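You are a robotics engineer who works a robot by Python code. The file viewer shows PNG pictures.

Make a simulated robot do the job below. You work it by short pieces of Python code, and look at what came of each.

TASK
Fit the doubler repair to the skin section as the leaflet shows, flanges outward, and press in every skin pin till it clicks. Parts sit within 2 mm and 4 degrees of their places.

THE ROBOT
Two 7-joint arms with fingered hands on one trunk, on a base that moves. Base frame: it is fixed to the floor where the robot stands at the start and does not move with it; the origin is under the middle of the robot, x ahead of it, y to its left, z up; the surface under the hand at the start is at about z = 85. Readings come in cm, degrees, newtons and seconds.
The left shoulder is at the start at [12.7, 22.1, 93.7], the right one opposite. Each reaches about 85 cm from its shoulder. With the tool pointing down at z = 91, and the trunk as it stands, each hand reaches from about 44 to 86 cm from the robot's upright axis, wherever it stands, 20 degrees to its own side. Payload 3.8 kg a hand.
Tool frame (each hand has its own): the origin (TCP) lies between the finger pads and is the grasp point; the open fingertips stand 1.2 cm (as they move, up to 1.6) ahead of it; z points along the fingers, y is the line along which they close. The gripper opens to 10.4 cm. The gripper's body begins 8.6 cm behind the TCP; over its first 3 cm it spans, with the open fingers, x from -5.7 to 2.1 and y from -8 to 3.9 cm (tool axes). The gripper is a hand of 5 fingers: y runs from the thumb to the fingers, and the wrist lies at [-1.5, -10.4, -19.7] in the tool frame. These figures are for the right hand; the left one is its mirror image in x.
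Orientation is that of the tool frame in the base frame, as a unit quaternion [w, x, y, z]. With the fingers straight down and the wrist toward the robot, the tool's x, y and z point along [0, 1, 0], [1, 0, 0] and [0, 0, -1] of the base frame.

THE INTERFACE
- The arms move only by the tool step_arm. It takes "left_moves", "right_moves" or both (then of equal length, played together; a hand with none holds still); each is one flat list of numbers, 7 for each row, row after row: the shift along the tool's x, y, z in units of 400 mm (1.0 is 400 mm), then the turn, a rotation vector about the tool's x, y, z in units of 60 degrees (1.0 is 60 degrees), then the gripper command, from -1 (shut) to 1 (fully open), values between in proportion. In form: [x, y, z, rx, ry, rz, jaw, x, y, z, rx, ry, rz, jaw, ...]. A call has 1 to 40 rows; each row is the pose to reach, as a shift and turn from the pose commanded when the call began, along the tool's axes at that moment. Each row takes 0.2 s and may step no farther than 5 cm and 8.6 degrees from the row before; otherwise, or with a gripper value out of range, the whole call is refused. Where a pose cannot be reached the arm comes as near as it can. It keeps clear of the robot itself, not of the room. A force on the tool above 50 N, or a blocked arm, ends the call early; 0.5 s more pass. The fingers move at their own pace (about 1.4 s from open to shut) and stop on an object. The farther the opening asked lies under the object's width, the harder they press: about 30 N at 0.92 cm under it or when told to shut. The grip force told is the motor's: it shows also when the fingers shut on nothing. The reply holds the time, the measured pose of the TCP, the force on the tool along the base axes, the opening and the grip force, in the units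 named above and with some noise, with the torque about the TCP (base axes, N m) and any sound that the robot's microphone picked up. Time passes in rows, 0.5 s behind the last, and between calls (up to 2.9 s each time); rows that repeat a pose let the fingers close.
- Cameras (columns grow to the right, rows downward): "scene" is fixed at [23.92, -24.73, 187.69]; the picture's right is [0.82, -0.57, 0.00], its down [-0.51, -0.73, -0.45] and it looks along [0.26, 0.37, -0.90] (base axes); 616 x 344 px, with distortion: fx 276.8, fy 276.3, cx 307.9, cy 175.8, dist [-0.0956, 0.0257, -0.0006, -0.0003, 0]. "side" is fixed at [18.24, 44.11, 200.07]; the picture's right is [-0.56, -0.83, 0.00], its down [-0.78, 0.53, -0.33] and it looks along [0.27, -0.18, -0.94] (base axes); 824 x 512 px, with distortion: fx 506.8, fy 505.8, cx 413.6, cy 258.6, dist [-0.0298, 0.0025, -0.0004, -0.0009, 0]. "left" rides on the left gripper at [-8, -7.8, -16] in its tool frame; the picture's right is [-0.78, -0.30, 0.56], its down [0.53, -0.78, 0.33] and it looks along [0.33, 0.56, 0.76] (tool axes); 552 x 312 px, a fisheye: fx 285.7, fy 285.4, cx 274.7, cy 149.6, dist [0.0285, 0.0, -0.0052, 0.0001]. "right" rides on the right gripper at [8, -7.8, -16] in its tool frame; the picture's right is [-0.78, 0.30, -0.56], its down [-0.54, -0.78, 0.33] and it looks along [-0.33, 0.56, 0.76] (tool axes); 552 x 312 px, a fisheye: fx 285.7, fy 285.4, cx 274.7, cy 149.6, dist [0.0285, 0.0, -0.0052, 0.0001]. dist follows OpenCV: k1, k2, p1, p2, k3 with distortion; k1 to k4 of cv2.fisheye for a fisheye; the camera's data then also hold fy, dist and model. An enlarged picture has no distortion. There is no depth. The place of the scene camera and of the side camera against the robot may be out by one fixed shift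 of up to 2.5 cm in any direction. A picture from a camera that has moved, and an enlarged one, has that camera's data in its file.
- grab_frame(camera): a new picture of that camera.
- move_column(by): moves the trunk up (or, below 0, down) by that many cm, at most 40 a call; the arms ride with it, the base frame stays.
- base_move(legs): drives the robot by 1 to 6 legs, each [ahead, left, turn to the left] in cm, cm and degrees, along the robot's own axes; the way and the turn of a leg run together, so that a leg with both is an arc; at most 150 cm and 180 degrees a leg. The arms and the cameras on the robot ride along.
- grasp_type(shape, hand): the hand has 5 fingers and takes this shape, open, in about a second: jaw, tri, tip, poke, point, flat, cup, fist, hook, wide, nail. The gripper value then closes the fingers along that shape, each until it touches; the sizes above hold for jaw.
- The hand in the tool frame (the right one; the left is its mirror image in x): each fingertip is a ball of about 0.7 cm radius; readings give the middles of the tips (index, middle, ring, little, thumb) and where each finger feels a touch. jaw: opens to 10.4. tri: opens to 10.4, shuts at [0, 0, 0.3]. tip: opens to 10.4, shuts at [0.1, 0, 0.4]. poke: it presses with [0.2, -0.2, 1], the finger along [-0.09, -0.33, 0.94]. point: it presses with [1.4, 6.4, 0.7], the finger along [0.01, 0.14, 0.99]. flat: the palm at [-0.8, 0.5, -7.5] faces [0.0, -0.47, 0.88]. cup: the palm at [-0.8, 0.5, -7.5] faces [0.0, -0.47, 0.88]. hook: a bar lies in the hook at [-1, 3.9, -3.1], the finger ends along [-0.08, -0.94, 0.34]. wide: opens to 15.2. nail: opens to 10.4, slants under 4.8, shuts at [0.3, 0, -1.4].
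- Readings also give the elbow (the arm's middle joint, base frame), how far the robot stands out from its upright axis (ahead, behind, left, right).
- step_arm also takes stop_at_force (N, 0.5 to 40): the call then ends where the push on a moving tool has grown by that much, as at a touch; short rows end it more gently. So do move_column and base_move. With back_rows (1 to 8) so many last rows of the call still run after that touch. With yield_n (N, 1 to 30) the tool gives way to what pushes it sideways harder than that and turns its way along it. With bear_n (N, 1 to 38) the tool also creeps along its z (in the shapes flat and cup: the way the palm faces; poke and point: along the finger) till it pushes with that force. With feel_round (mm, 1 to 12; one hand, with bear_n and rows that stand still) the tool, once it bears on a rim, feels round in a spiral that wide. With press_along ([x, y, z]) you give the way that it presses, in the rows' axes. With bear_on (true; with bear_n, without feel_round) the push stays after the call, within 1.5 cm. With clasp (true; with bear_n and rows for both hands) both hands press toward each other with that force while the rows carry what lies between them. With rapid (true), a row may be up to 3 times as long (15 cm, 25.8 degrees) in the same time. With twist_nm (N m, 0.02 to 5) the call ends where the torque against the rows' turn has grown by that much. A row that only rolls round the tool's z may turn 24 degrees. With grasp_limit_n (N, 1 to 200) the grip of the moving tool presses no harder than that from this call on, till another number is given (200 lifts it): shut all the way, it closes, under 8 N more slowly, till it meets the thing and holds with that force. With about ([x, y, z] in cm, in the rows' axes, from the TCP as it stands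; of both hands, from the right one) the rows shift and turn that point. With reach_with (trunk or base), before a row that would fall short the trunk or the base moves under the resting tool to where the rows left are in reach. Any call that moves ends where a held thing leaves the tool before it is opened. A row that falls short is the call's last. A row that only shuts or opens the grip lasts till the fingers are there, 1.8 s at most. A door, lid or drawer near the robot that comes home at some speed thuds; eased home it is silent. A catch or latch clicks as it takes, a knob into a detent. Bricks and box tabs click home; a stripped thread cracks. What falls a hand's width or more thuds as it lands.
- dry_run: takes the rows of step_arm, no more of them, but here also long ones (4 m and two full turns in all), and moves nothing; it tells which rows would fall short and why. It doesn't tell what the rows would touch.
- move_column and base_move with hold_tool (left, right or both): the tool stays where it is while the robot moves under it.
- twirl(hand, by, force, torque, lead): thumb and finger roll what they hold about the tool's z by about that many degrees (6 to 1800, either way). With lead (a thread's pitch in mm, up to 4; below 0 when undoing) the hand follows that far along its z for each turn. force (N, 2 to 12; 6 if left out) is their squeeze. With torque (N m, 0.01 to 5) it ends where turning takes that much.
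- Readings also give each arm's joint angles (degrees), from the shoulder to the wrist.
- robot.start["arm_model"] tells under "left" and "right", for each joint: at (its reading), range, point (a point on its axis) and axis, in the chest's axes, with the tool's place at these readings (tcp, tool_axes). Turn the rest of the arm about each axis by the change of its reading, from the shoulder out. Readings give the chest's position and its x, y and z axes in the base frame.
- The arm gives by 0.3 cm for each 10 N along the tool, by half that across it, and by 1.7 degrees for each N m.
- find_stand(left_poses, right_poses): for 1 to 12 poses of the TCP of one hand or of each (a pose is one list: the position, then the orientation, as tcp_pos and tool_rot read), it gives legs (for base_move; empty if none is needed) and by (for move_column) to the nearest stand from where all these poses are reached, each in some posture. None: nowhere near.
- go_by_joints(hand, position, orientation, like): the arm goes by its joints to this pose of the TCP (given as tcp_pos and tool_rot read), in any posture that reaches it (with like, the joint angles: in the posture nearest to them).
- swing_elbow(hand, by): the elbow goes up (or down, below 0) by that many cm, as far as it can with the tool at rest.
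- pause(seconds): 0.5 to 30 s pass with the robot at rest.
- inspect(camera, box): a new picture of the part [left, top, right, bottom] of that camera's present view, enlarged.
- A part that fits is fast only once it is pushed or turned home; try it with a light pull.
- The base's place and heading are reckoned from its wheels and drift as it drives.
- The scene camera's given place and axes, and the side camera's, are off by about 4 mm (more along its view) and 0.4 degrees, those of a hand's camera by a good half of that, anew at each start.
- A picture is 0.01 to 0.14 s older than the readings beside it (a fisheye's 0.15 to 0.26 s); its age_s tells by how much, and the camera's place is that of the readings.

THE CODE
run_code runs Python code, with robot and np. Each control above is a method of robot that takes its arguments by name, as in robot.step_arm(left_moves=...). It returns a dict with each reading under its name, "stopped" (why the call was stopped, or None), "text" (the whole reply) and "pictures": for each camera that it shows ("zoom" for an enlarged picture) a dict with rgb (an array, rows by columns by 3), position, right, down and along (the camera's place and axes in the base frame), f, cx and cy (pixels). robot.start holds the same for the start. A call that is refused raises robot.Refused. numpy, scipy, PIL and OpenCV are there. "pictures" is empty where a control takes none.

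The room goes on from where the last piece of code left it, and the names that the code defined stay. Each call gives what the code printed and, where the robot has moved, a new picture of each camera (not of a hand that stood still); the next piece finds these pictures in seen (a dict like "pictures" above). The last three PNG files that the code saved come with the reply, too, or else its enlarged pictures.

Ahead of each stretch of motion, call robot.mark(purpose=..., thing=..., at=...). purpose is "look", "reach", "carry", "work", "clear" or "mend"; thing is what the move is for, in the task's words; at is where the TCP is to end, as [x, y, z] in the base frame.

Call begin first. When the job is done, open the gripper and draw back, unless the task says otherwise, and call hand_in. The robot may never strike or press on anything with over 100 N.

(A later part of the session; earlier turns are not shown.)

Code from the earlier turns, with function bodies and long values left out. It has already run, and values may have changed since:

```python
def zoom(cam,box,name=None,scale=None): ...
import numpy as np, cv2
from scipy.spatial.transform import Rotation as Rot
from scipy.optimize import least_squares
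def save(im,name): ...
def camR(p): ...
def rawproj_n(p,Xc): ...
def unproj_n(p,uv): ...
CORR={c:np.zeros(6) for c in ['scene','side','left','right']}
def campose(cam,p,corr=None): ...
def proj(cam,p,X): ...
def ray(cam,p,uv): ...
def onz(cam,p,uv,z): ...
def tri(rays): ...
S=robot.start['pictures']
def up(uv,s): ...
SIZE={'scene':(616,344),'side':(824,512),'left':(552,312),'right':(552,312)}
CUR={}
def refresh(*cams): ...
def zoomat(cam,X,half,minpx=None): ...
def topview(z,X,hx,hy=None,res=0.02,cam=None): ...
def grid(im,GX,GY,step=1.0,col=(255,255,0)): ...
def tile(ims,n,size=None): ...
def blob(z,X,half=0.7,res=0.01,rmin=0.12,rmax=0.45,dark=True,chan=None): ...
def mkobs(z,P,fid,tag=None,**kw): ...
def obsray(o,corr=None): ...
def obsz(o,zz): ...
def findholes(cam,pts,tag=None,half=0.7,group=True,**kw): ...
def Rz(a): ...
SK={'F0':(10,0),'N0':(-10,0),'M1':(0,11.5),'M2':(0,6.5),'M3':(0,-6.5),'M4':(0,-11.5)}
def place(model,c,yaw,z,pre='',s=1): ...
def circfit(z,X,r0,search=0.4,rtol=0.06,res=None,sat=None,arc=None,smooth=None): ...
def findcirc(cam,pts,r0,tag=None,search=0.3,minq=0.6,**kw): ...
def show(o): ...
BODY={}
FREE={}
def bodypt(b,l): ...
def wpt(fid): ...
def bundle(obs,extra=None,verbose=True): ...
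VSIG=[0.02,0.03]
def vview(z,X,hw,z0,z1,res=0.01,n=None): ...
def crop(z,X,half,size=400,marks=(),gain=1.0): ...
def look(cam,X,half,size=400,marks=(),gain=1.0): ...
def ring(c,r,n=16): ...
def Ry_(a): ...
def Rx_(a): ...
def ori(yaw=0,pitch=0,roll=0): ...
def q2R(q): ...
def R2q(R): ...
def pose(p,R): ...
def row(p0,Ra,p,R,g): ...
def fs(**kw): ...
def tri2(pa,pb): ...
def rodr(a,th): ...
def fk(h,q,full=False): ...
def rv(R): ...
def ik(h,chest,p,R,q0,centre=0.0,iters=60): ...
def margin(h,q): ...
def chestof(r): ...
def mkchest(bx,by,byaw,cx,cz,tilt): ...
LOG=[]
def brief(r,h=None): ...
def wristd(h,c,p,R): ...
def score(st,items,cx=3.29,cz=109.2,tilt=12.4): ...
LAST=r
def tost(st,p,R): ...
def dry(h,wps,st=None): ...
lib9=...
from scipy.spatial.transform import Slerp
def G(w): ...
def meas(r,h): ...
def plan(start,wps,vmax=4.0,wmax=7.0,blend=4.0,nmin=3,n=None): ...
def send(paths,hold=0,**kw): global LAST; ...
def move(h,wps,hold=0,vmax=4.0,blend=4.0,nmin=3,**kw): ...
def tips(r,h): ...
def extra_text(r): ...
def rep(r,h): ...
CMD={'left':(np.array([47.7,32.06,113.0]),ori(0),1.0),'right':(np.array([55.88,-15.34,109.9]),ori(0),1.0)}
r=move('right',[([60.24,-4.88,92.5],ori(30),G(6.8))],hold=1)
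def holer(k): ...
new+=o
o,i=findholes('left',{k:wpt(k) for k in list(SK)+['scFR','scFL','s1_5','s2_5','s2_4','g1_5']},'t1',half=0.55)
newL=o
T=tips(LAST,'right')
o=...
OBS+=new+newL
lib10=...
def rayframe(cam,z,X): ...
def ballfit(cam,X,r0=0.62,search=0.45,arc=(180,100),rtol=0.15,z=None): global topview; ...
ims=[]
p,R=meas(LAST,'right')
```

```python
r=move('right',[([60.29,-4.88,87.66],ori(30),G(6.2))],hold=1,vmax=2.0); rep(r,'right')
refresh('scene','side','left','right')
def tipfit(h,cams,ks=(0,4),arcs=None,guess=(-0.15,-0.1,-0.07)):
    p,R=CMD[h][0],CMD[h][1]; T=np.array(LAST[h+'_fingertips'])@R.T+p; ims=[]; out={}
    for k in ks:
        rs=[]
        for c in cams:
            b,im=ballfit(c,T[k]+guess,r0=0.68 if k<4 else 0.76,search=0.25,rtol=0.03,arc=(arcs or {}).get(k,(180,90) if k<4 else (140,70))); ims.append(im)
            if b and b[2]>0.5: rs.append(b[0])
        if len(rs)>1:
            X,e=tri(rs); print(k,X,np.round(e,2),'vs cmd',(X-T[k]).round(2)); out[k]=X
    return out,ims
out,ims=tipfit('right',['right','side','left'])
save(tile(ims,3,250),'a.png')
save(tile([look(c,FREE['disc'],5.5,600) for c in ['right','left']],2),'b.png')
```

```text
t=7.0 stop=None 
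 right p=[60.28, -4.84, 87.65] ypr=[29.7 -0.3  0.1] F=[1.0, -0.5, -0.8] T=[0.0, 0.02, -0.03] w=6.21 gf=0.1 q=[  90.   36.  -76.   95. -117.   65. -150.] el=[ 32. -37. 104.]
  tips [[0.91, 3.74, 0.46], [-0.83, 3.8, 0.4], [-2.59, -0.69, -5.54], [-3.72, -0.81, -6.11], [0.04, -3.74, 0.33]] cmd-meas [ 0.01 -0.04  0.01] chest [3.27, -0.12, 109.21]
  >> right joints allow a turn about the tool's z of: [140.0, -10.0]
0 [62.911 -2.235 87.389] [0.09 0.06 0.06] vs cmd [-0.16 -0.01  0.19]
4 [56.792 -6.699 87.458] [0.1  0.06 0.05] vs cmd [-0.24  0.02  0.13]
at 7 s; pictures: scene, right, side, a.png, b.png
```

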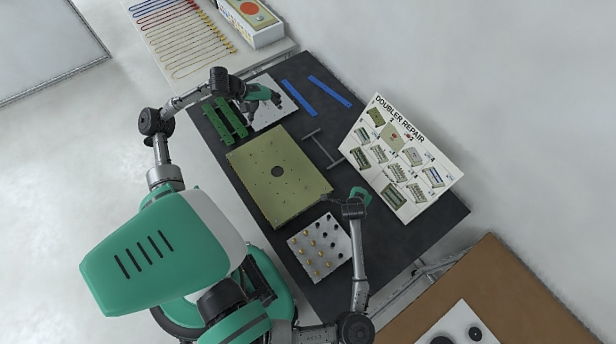

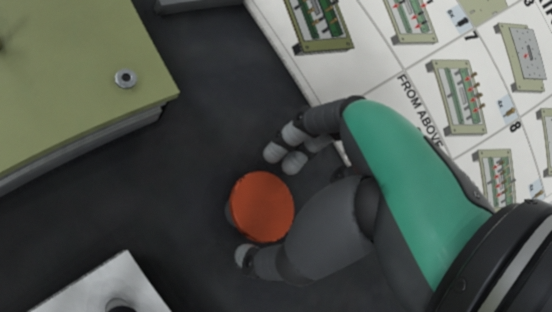

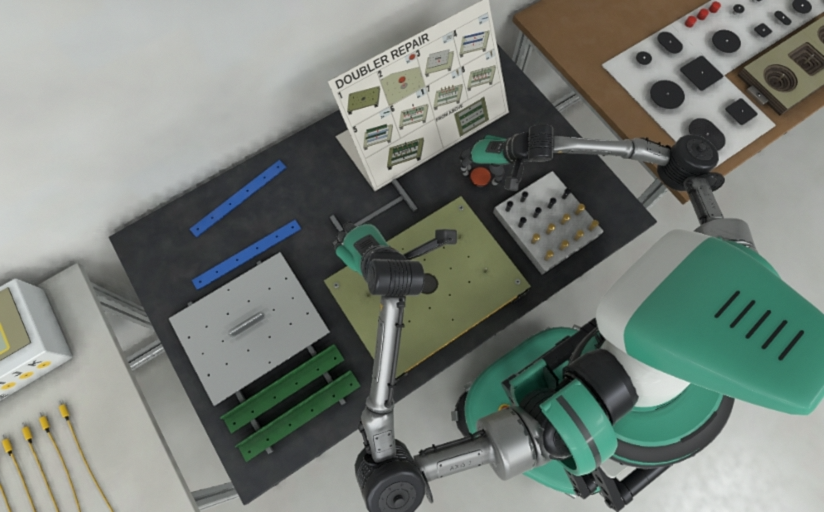

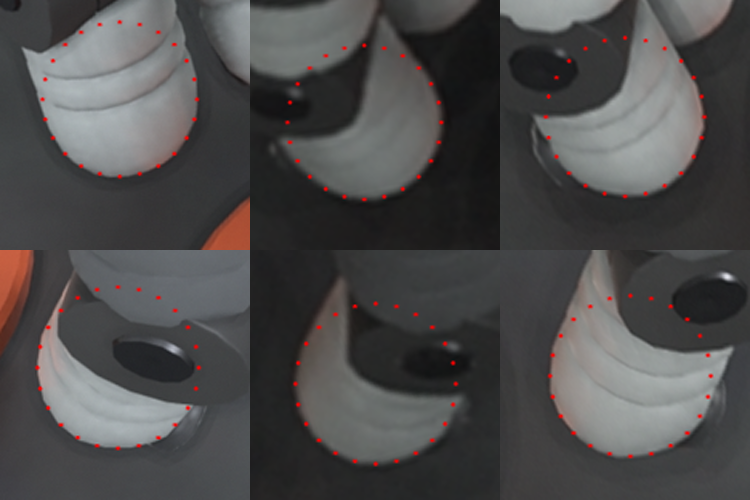

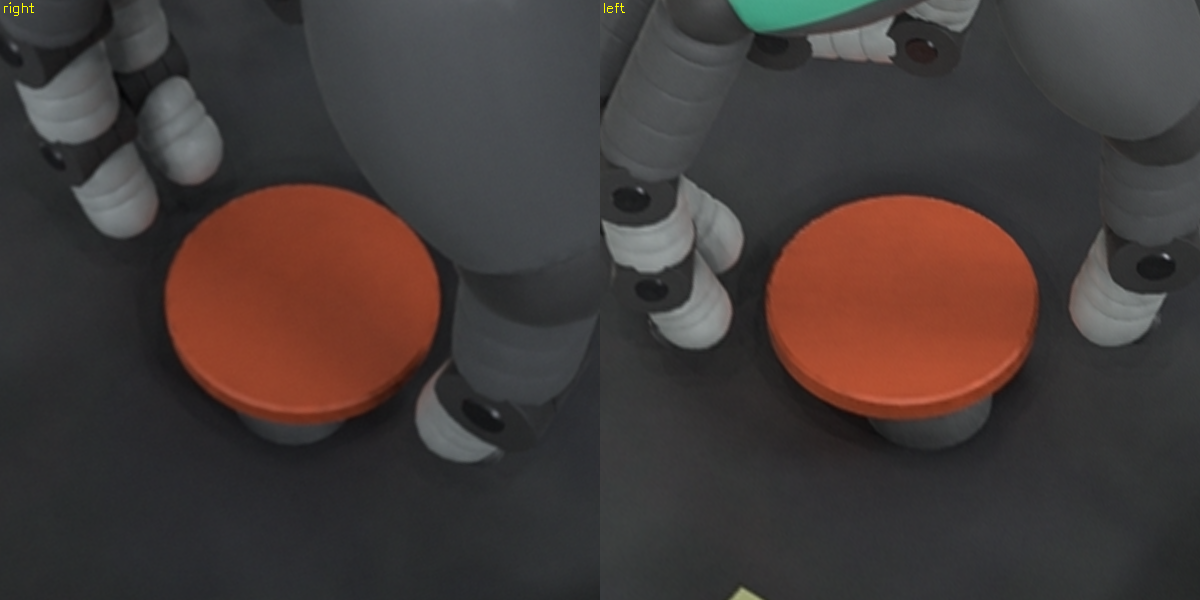

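```python
lib11=r'''
VC={c:np.zeros(6) for c in SIZE}
TOFF=[np.eye(3),np.zeros(3)]   # world = TOFF[0] @ reported + TOFF[1]
def campose(cam,p,corr=None):
    c=CORR[cam]+VC[cam] if corr is None else corr
    R=camR(p); t=np.array(p['position'],float)
    if cam in('left','right'):
        T=p.get('toff',TOFF); R=T[0]@R; t=T[0]@t+T[1]
    return t+R@c[:3], R@Rot.from_rotvec(c[3:]).as_matrix()
def mkobs(z,P,fid,tag=None,/,**kw):
    cam=z['cam']; t,R=campose(cam,z); v=(P-t)@R
    p={k:z[k] for k in('position','right','down','along')}; p['toff']=[TOFF[0].copy(),TOFF[1].copy()]
    d=dict(cam=cam,p=p,v=v/np.linalg.norm(v),id=fid,tag=tag); d.update(kw); return d
def resect(cam,obs,st=0.08,sr=0.06,verbose=True):
    P=np.array([wpt(o['id']) for o in obs]); V=np.array([o['v'] for o in obs]); SG=np.array([o.get('sig',0.012) for o in obs])
    def err(x):
        t,R=campose(cam,obs[0]['p'],CORR[cam]+x); Xc=(P-t)@R; return Xc-V*(Xc*V).sum(1)[:,None]
    def fun(x):
        r=err(x)/SG[:,None]; n=np.linalg.norm(r,axis=1)[:,None]; r=r*np.sqrt(4*np.log1p(n*n/4)/(n*n+1e-12))
        return np.r_[r.ravel(),x[:3]/st,x[3:]/np.radians(sr)]
    x=least_squares(lambda x:np.r_[(err(x)/0.04).ravel(),x[:3]/st,x[3:]/np.radians(sr)],np.zeros(6),x_scale='jac').x
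    x=least_squares(fun,x,x_scale='jac').x; VC[cam]=x
    e=np.linalg.norm(err(x),axis=1); t,R=campose(cam,obs[0]['p'])
    if verbose: print('resect',cam,len(obs),'dt(world)',(R@x[:3]).round(3),'dr',np.degrees(R@x[3:]).round(3),'res med %.3f max %.3f'%(np.median(e),e.max()))
    return x
def refresh(*cams):
    for c in cams or SIZE: CUR[c]=robot.grab_frame(camera=c)['pictures'][c]; VC[c]=np.zeros(6)
'''
open('lib11.py','w').write(lib11); exec(lib11)
for o in OBS: o['p']['toff']=[np.eye(3),np.zeros(3)]
refresh()
oL,i=findholes('left',{k:wpt(k) for k in list(SK)+['scFR','scFL','s1_5','s2_5']},'t2',half=0.55); resect('left',oL)
oR,i=findholes('right',{k:wpt(k) for k in ['F0','scFR']},'t2',half=0.55)
o,i2=findcirc('right',{'disc':wpt('disc')},2.5,'t2',search=0.3,minq=0.3); 
for q in o: q['sig']=0.03
oR+=o; show(oR); resect('right',oR)
out,ims=tipfit('right',['right','side','left'])
out,ims=tipfit('right',['side','left'])
```

```text
resect left 18 dt(world) [ 0.072  0.027 -0.011] dr [-0.013  0.045  0.04 ] res med 0.003 max 0.010
[('scFR', [54.95, 5.28, 90.2], 0.259), ('disc', [60.38, -5.06, 86.87], 2.525)]
resect right 2 dt(world) [-0.068  0.058 -0.108] dr [0.012 0.021 0.006] res med 0.016 max 0.030
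0 [62.938 -2.224 87.287] [0.01 0.02 0.02] vs cmd [-0.14 -0.    0.09]
4 [56.782 -6.658 87.43 ] [0.   0.03 0.03] vs cmd [-0.25  0.06  0.1 ]
0 [62.911 -2.193 87.355] [0.01 0.01] vs cmd [-0.16  0.03  0.16]
4 [56.786 -6.665 87.424] [0.03 0.03] vs cmd [-0.24  0.05  0.09]
at 7 s; pictures: 261_zoom.png, 262_zoom.png, 263_zoom.png
```

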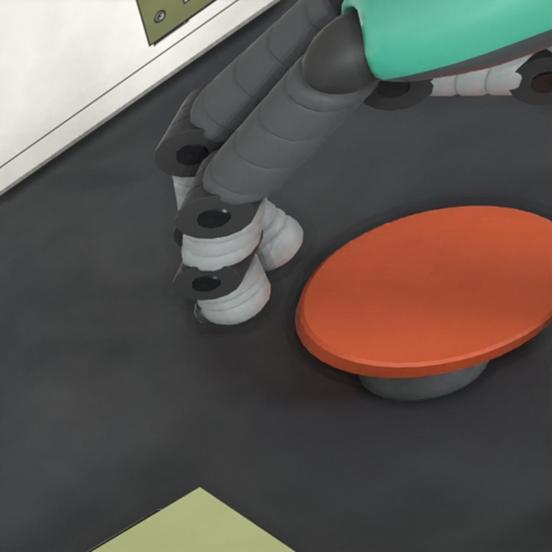

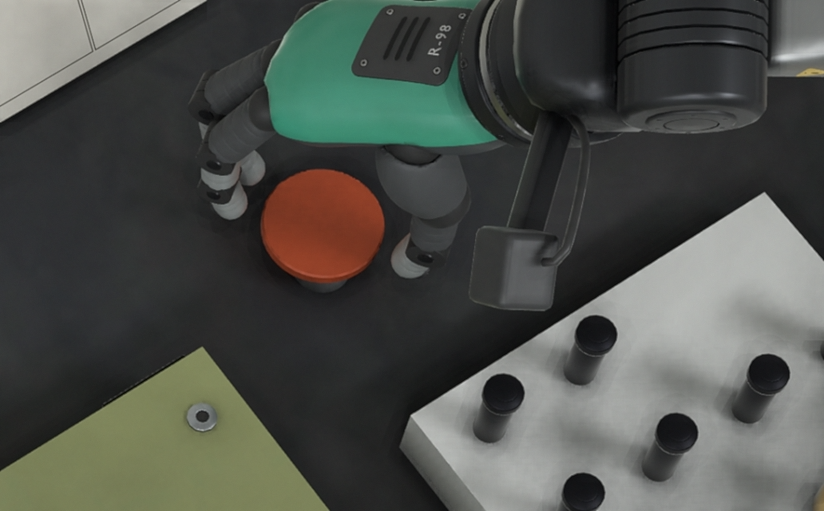

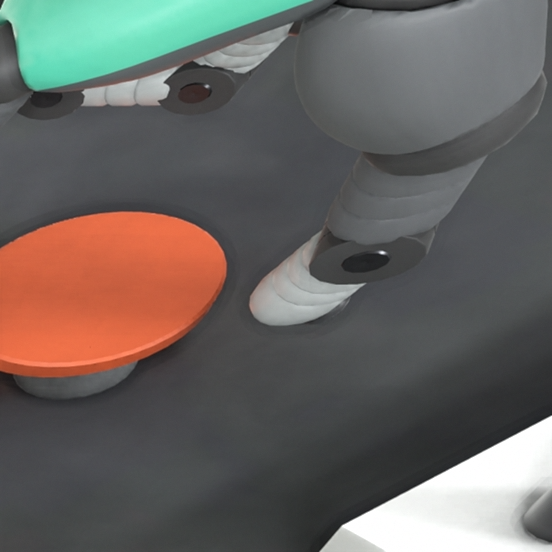

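```python
P=CMD['right'][0]+[0.06,-0.10,-0.19]; R=ori(30)
robot.mark(purpose="reach",thing="filler disc",at=list(P))
r=send({'right':[(P,R,G(5.8)),(P,R,G(5.5)),(P,R,G(4.0))]},hold=1,grasp_limit_n=7); rep(r,'right')
refresh()
oL,i=findholes('left',{k:wpt(k) for k in list(SK)+['scFR','scFL','s1_5','s2_5']},'t2',half=0.55); resect('left',oL)
out,ims=tipfit('right',['side','left'],guess=(-0.2,0,0.1))
for c in ['side','left']:
    o,i2=findcirc(c,{'disc':wpt('disc')},2.5,'t2',search=0.3,minq=0.3); show(o)
save(tile([look(c,FREE['disc'],5,600) for c in ['right','left']],2),'b.png')
```

```text
t=9.1 stop=None 
 right p=[60.31, -4.85, 87.66] ypr=[29.7 -0.2  0. ] F=[0.3, 1.1, 3.8] T=[-0.02, 0.05, -0.06] w=4.03 gf=3.2 q=[  90.   36.  -76.   95. -117.   65. -150.] el=[ 32. -37. 104.]
  tips [[0.87, 2.59, 0.33], [-0.95, 2.61, 0.27], [-2.51, -0.69, -6.18], [-3.65, -0.72, -6.7], [-0.02, -2.67, 0.16]] cmd-meas [ 0.04 -0.13 -0.19] chest [3.24, -0.1, 109.22]
  >> left_mean force: [-0.31, -0.04, -0.02] | right_mean force: [0.01, -0.08, 1.19] | right_touch: [[0.8, 2.0, 0.49], [-0.74, 2.16, 0.55], -, -, [-0.14, -2.46, 0.91]] | right joints allow a turn about the tool's z of: [140.0, -10.0]
resect left 18 dt(world) [0.037 0.009 0.024] dr [-0.006  0.016  0.035] res med 0.003 max 0.007
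0 [61.935 -2.748 87.428] [0.05 0.05] vs cmd [-0.22  0.18  0.29]
4 [57.853 -6.02  87.569] [0.01 0.01] vs cmd [-0.19  0.31  0.26]
[('disc', [60.06, -5.03, 86.87], 2.501)]
[('disc', [59.96, -4.99, 86.87], 2.561)]
at 9 s; pictures: scene, right, side, b.png
```

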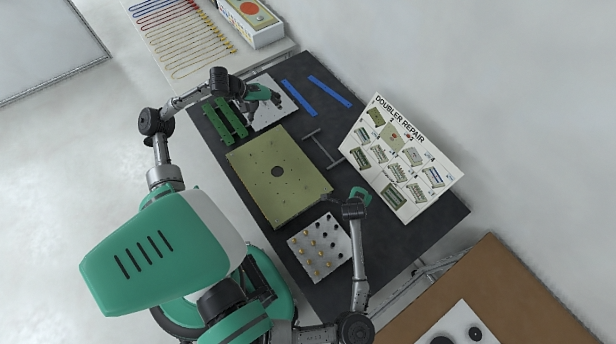

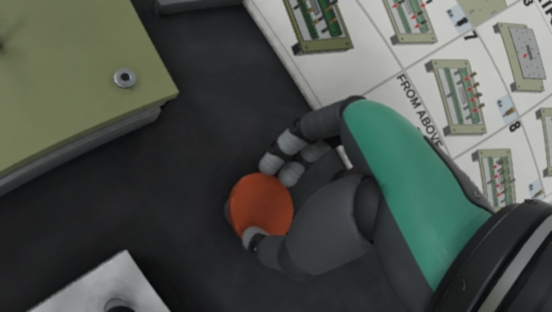

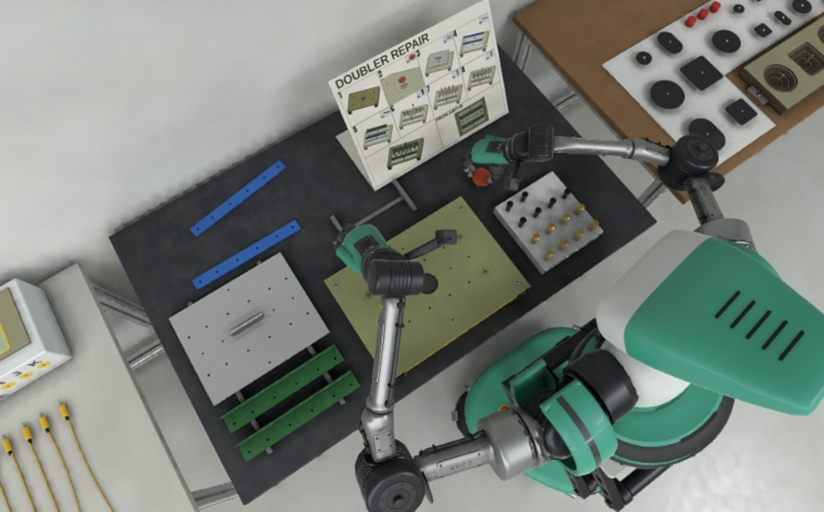

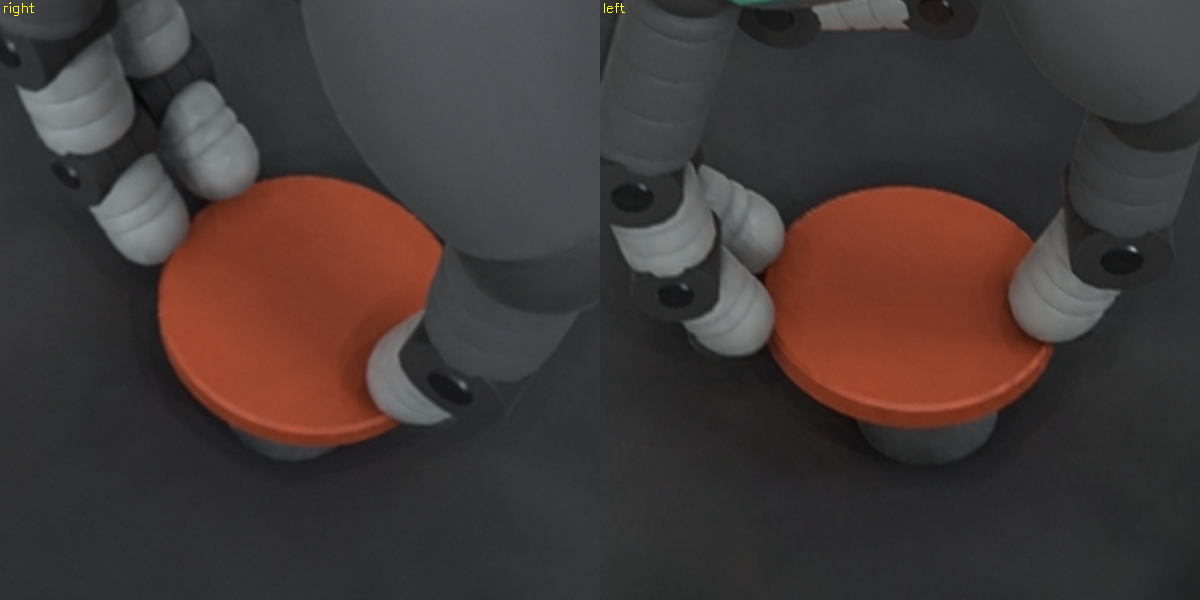

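```python
P=CMD['right'][0]; R=ori(30)
robot.mark(purpose="mend",thing="filler disc",at=list(P-[0,0,0.4]))
r=send({'right':[(P,R,G(4.6)),(P,R,G(5.2)),(P,R,G(5.8)),(P,R,G(6.4))]},hold=1); rep(r,'right')
refresh()
oL,i=findholes('left',{k:wpt(k) for k in list(SK)+['scFR','scFL','s1_5','s2_5']},'t2',half=0.55); resect('left',oL)
out,ims=tipfit('right',['side','left'],guess=(-0.2,0,0.1))
for c in ['side','left']:
    o,i2=findcirc(c,{'disc':wpt('disc')},2.5,'t2',search=0.5,minq=0.3); show(o)
save(tile([look(c,FREE['disc'],5,600) for c in ['right','left']],2),'b.png')
```

```text
t=12.2 stop=None 
 right p=[60.26, -4.86, 87.59] ypr=[29.7 -0.3  0.1] F=[-0.6, 0.5, 0.4] T=[0.03, -0.02, 0.01] w=6.32 gf=0.1 q=[  90.   36.  -76.   95. -117.   65. -150.] el=[ 32. -37. 104.]
  tips [[0.91, 3.92, 0.42], [-0.92, 3.87, 0.47], [-2.46, -0.69, -5.58], [-3.55, -0.82, -6.16], [0.05, -4.08, 0.26]] cmd-meas [ 0.09 -0.12 -0.12] chest [3.27, -0.11, 109.21]
  >> left_mean force: [-0.05, 0.18, 0.0] | right_mean force: [0.19, -0.1, 0.59] | right joints allow a turn about the tool's z of: [140.0, -10.0]
resect left 18 dt(world) [ 0.05   0.015 -0.004] dr [-0.011  0.029  0.033] res med 0.003 max 0.007
0 [63.018 -2.055 87.492] [0. 0.] vs cmd [-0.27  0.18  0.44]
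4 [56.793 -6.769 87.485] [0.01 0.01] vs cmd [0.   0.21 0.28]
[('disc', [59.99, -5.04, 86.87], 2.5)]
[('disc', [60.0, -5.07, 86.87], 2.501)]
at 12 s; pictures: scene, right, side, b.png
```

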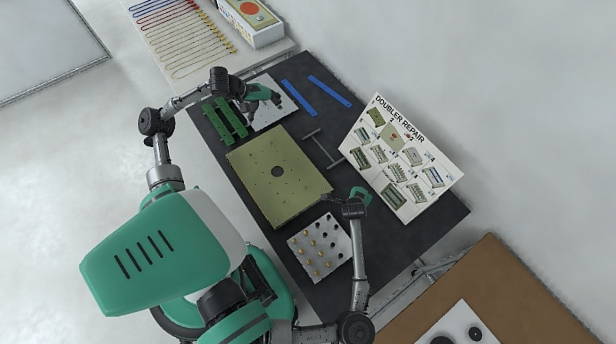

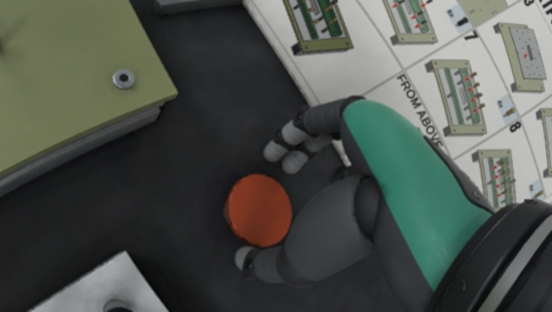

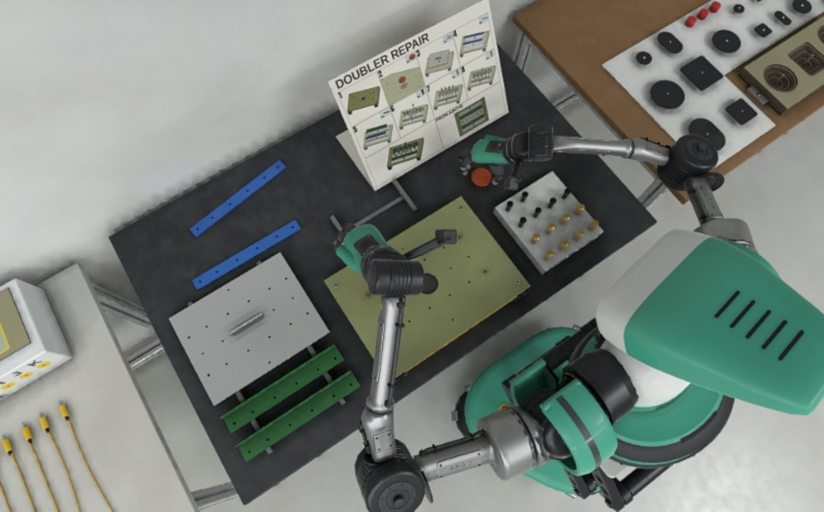

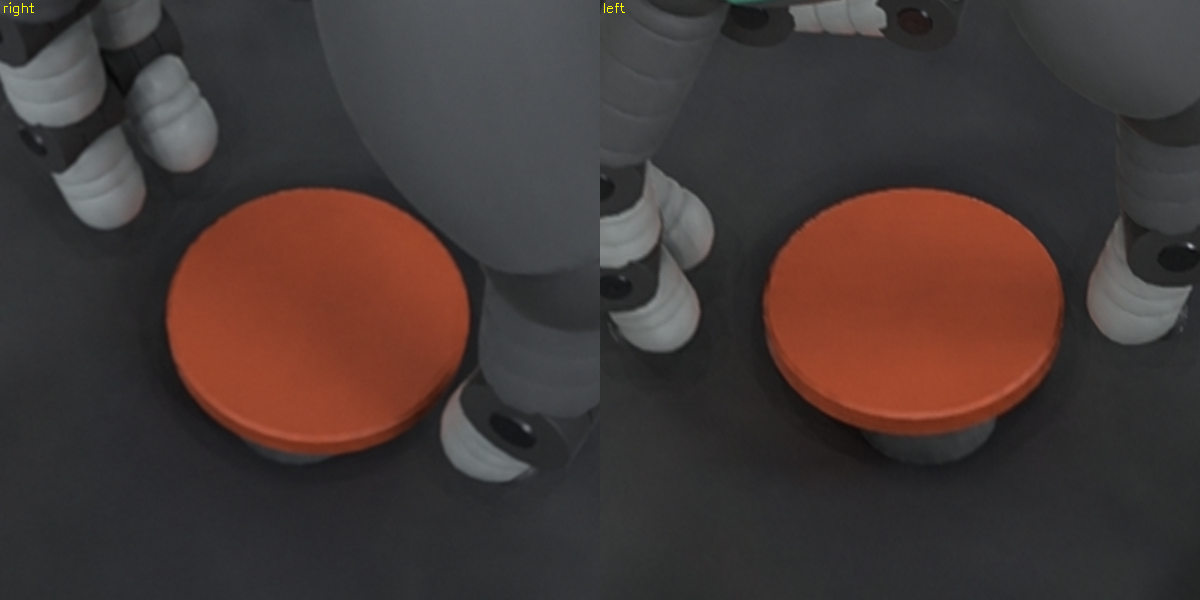

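```python
FREE['disc']=np.array([60.0,-5.055,86.87])
P=CMD['right'][0]+[-0.22,-0.26,-0.55]; R=ori(30)
robot.mark(purpose="mend",thing="filler disc",at=list(P))
r=move('right',[(P,R,G(6.0))],hold=1); rep(r,'right')
refresh()
oL,i=findholes('left',{k:wpt(k) for k in list(SK)+['scFR','scFL','s1_5','s2_5']},'t2',half=0.55); resect('left',oL)
out,ims=tipfit('right',['side','left'],guess=(-0.15,0.1,0.2))
for k,v in out.items(): print(k,(v-FREE['disc'])@R)
save(tile([look(c,FREE['disc'],5,600) for c in ['right','left']],2),'b.png')
```

```text
t=13.3 stop=None 
 right p=[60.06, -5.31, 86.88] ypr=[29.7 -0.3  0.1] F=[0.3, 1.1, -1.2] T=[-0.01, 0.02, -0.02] w=5.96 gf=0.0 q=[  89.   37.  -76.   96. -117.   64. -150.] el=[ 31. -37. 104.]
  tips [[0.88, 3.8, 0.4], [-0.86, 3.69, 0.42], [-2.48, -0.7, -5.56], [-3.82, -0.83, -6.12], [-0.01, -3.8, 0.28]] cmd-meas [0.07 0.07 0.04] chest [3.27, -0.11, 109.21]
  >> right joints allow a turn about the tool's z of: [140.0, -10.0]
resect left 18 dt(world) [ 0.05   0.015 -0.003] dr [-0.012  0.034  0.037] res med 0.003 max 0.008
0 [62.672 -2.647 86.753] [0. 0.] vs cmd [-0.31 -0.07  0.23]
4 [56.782 -7.097 86.772] [0.04 0.04] vs cmd [-0.06  0.05  0.13]
0 [0.75  3.519 0.117]
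4 [-0.159 -3.808  0.098]
at 13 s; pictures: scene, right, side, b.png
```

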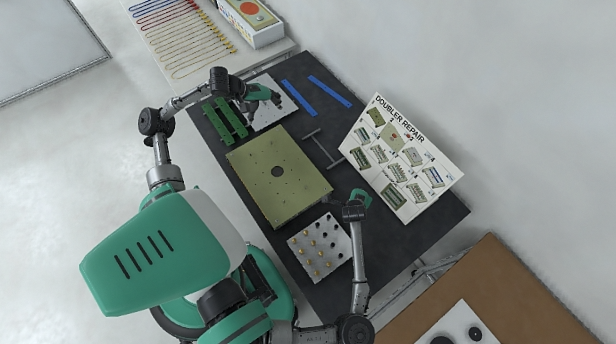

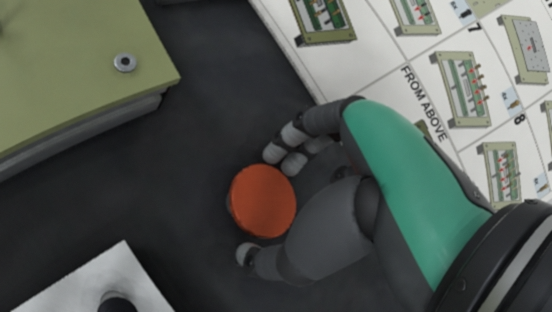

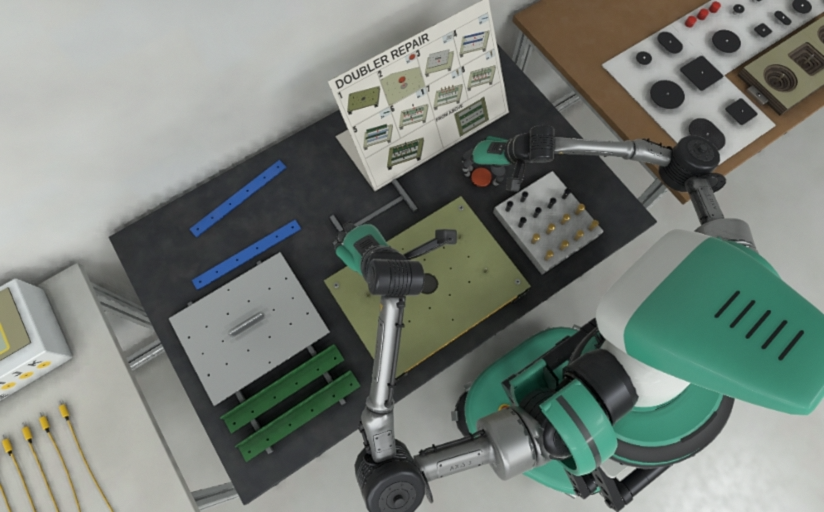

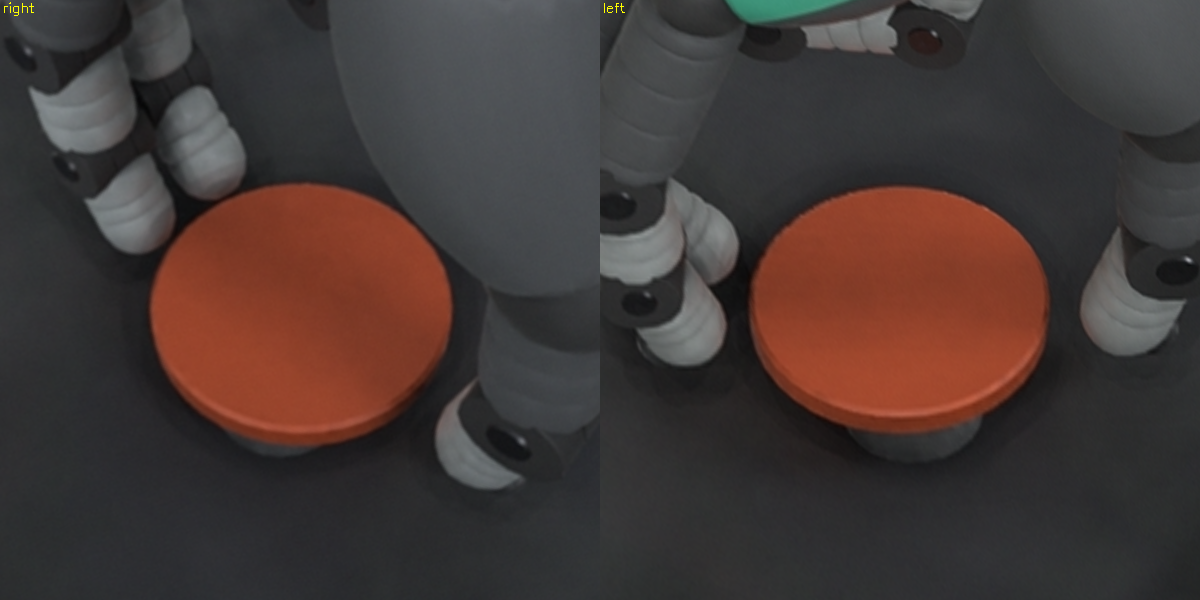

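```python
P=CMD['right'][0]; R=ori(30)
robot.mark(purpose="reach",thing="filler disc",at=list(P))
r=send({'right':[(P,R,G(4.0))]},hold=1,grasp_limit_n=7); rep(r,'right')
refresh()
oL,i=findholes('left',{k:wpt(k) for k in list(SK)+['scFR','scFL','s1_5','s2_5']},'t2',half=0.55); resect('left',oL)
out,ims=tipfit('right',['side','left'],guess=(-0.15,0.0,0.2))
for c in ['side','left']:
    o,i2=findcirc(c,{'disc':wpt('disc')},2.5,'t2',search=0.5,minq=0.3); show(o)
save(tile([look(c,FREE['disc'],5,600) for c in ['right','left']],2),'b.png')
```

```text
t=14.6 stop=None 
 right p=[60.06, -5.3, 86.87] ypr=[29.7 -0.3  0.1] F=[-0.2, -0.6, -0.5] T=[-0.05, 0.03, -0.02] w=4.36 gf=7.5 q=[  89.   37.  -76.   96. -117.   64. -150.] el=[ 31. -37. 104.]
  tips [[0.94, 2.9, 0.37], [-0.94, 2.77, 0.38], [-2.54, -0.75, -5.8], [-3.68, -0.75, -6.5], [-0.01, -3.12, 0.34]] cmd-meas [0.07 0.06 0.05] chest [3.28, -0.11, 109.21]
  >> left_mean force: [-0.06, -0.13, 0.12] | right_mean force: [0.21, -0.05, 0.07] | right_touch: [[0.73, 2.45, 0.35], [-0.62, 2.34, 0.38], -, -, [-0.04, -2.48, 0.2]] | right joints allow a turn about the tool's z of: [140.0, -10.0]
resect left 18 dt(world) [0.041 0.012 0.003] dr [-0.01   0.024  0.032] res med 0.003 max 0.007
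0 [61.818 -2.788 87.223] [0.01 0.01] vs cmd [-0.35  0.19  0.67]
4 [57.261 -6.624 86.844] [0.01 0.01] vs cmd [-0.17  0.18  0.26]
[('disc', [59.91, -5.14, 86.87], 2.502)]
[('disc', [59.91, -5.18, 86.87], 2.505)]
at 15 s; pictures: scene, right, side, b.png
```

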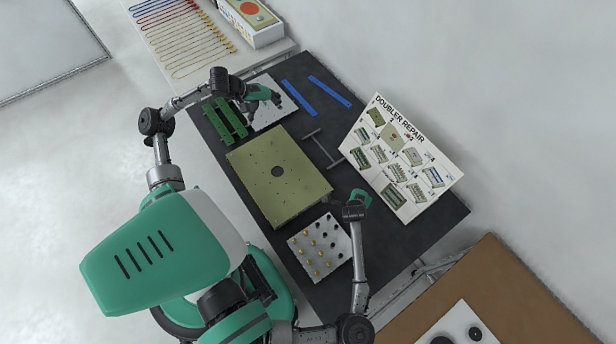

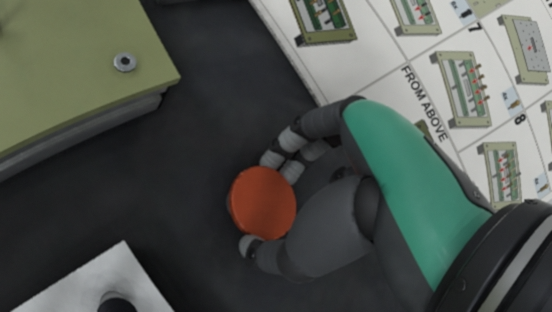

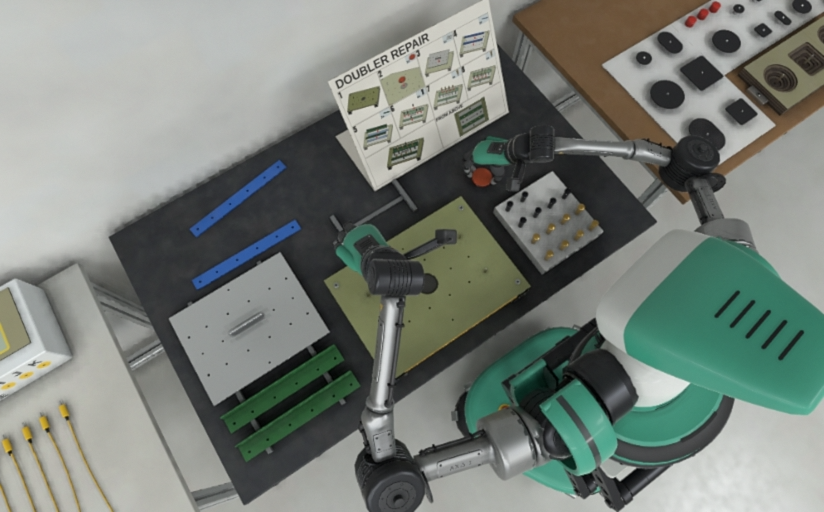

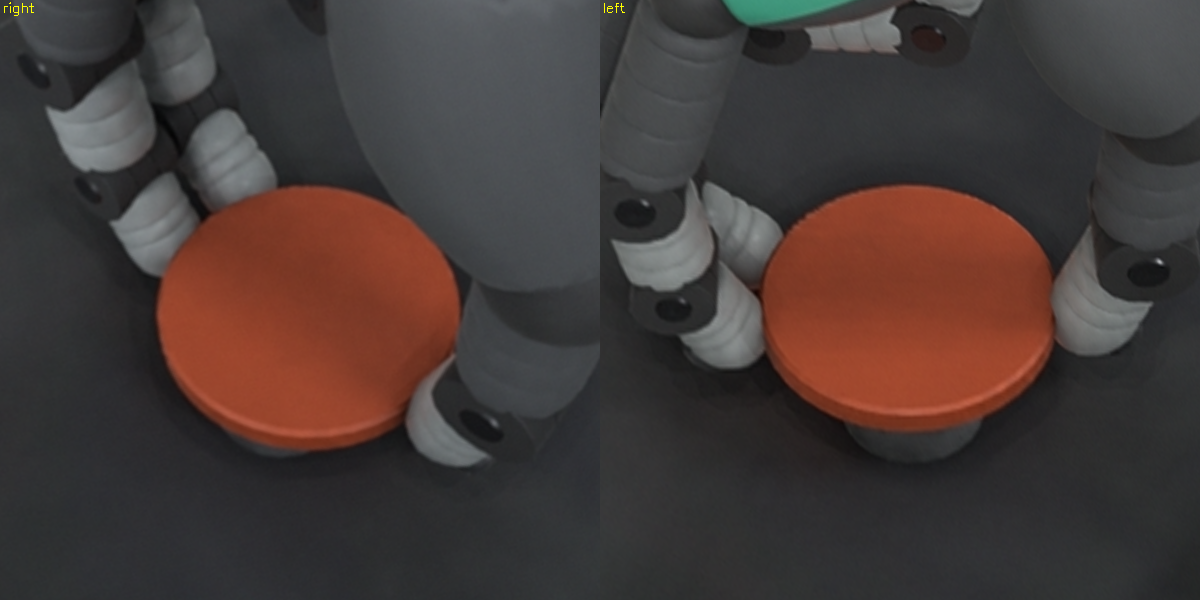

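```python
def campred(h,p,R):
    sx=-1 if h=='left' else 1
    Rc=meas(robot.start,h)[1].T@camR(S[h]); pc=np.array(p)+R@np.array([8*sx,-7.8,-16]); Rw=R@Rc
    d=dict(S[h]); d.update(position=pc,right=Rw[:,0],down=Rw[:,1],along=Rw[:,2],toff=[np.eye(3),np.zeros(3)]); return d
PL=np.array([41,45.5,110.]); RL=ori(14)
print(proj('left',campred('left',PL,RL),[BODY['skin'][:3],wpt('M1'),wpt('M2'),wpt('A1'),wpt('F0')]))
tgt=np.array([43.83+0.22,22.49-0.08,91.4]); R=ori(30); g=CMD['right'][2]
robot.mark(purpose="carry",thing="filler disc",at=list(tgt))
P=CMD['right'][0]
pr=plan(CMD['right'],[(P+[0,0,8],R,g),(np.r_[tgt[:2],95.5],R,g),(tgt,R,g)],vmax=3.5,blend=3.0)
pl=plan(CMD['left'],[(PL,RL,1.0)],vmax=2.5)
print(len(pr),len(pl))
r=send({'right':pr,'left':pl},hold=1); rep(r,'right'); rep(r,'left')
refresh()
X=np.r_[BODY['skin'][:2],91.0]
save(tile([look(c,X,5.5,600) for c in ['right','left','side','scene']],2),'b.png')
```

```text
[[528.286 149.71 ]
 [445.609 181.029]
 [482.71  167.695]
 [457.337 136.056]
 [495.363  83.157]]
15 9
t=18.1 stop=None 
 right p=[43.96, 22.49, 91.52] ypr=[30.3 -0.1  0.2] F=[0.2, -0.2, -0.4] T=[-0.01, -0.01, -0.01] w=4.32 gf=7.2 q=[ 105.   -4.  -87.   91. -121.   77. -112.] el=[ 36. -17. 110.]
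  tips [[0.87, 2.85, 0.42], [-0.94, 2.67, 0.37], [-2.48, -0.57, -6.55], [-3.75, -0.51, -6.97], [-0.01, -3.12, 0.34]] cmd-meas [ 0.09 -0.08 -0.12] chest [3.27, -0.1, 109.16]
  >> right_touch: [[0.77, 2.28, 0.28], [-0.66, 2.15, 0.36], -, -, [0.05, -2.57, 0.28]] | left joints allow a turn about the tool's z of: [100.0, -40.0] | right joints allow a turn about the tool's z of: [50.0, -40.0]
t=18.1 stop=None 
 left p=[40.99, 45.47, 109.92] ypr=[14.   0.1 -0.3] F=[0.4, -0.1, -1.0] T=[-0.03, -0.01, 0.02] w=10.36 gf=0.0 q=[131.  97. -77. 114.  85. -97.  28.] el=[  6.  51. 108.]
  tips [[-0.58, 5.76, 0.29], [1.05, 5.93, 0.4], [2.73, 5.97, -0.03], [4.26, 5.67, -1.93], [0.01, -5.88, 0.24]] cmd-meas [0.01 0.03 0.08] chest [3.27, -0.1, 109.16]
  >> right_touch: [[0.77, 2.28, 0.28], [-0.66, 2.15, 0.36], -, -, [0.05, -2.57, 0.28]] | left joints allow a turn about the tool's z of: [100.0, -40.0] | right joints allow a turn about the tool's z of: [50.0, -40.0]
at 18 s; pictures: scene, right, left, side, b.png
```

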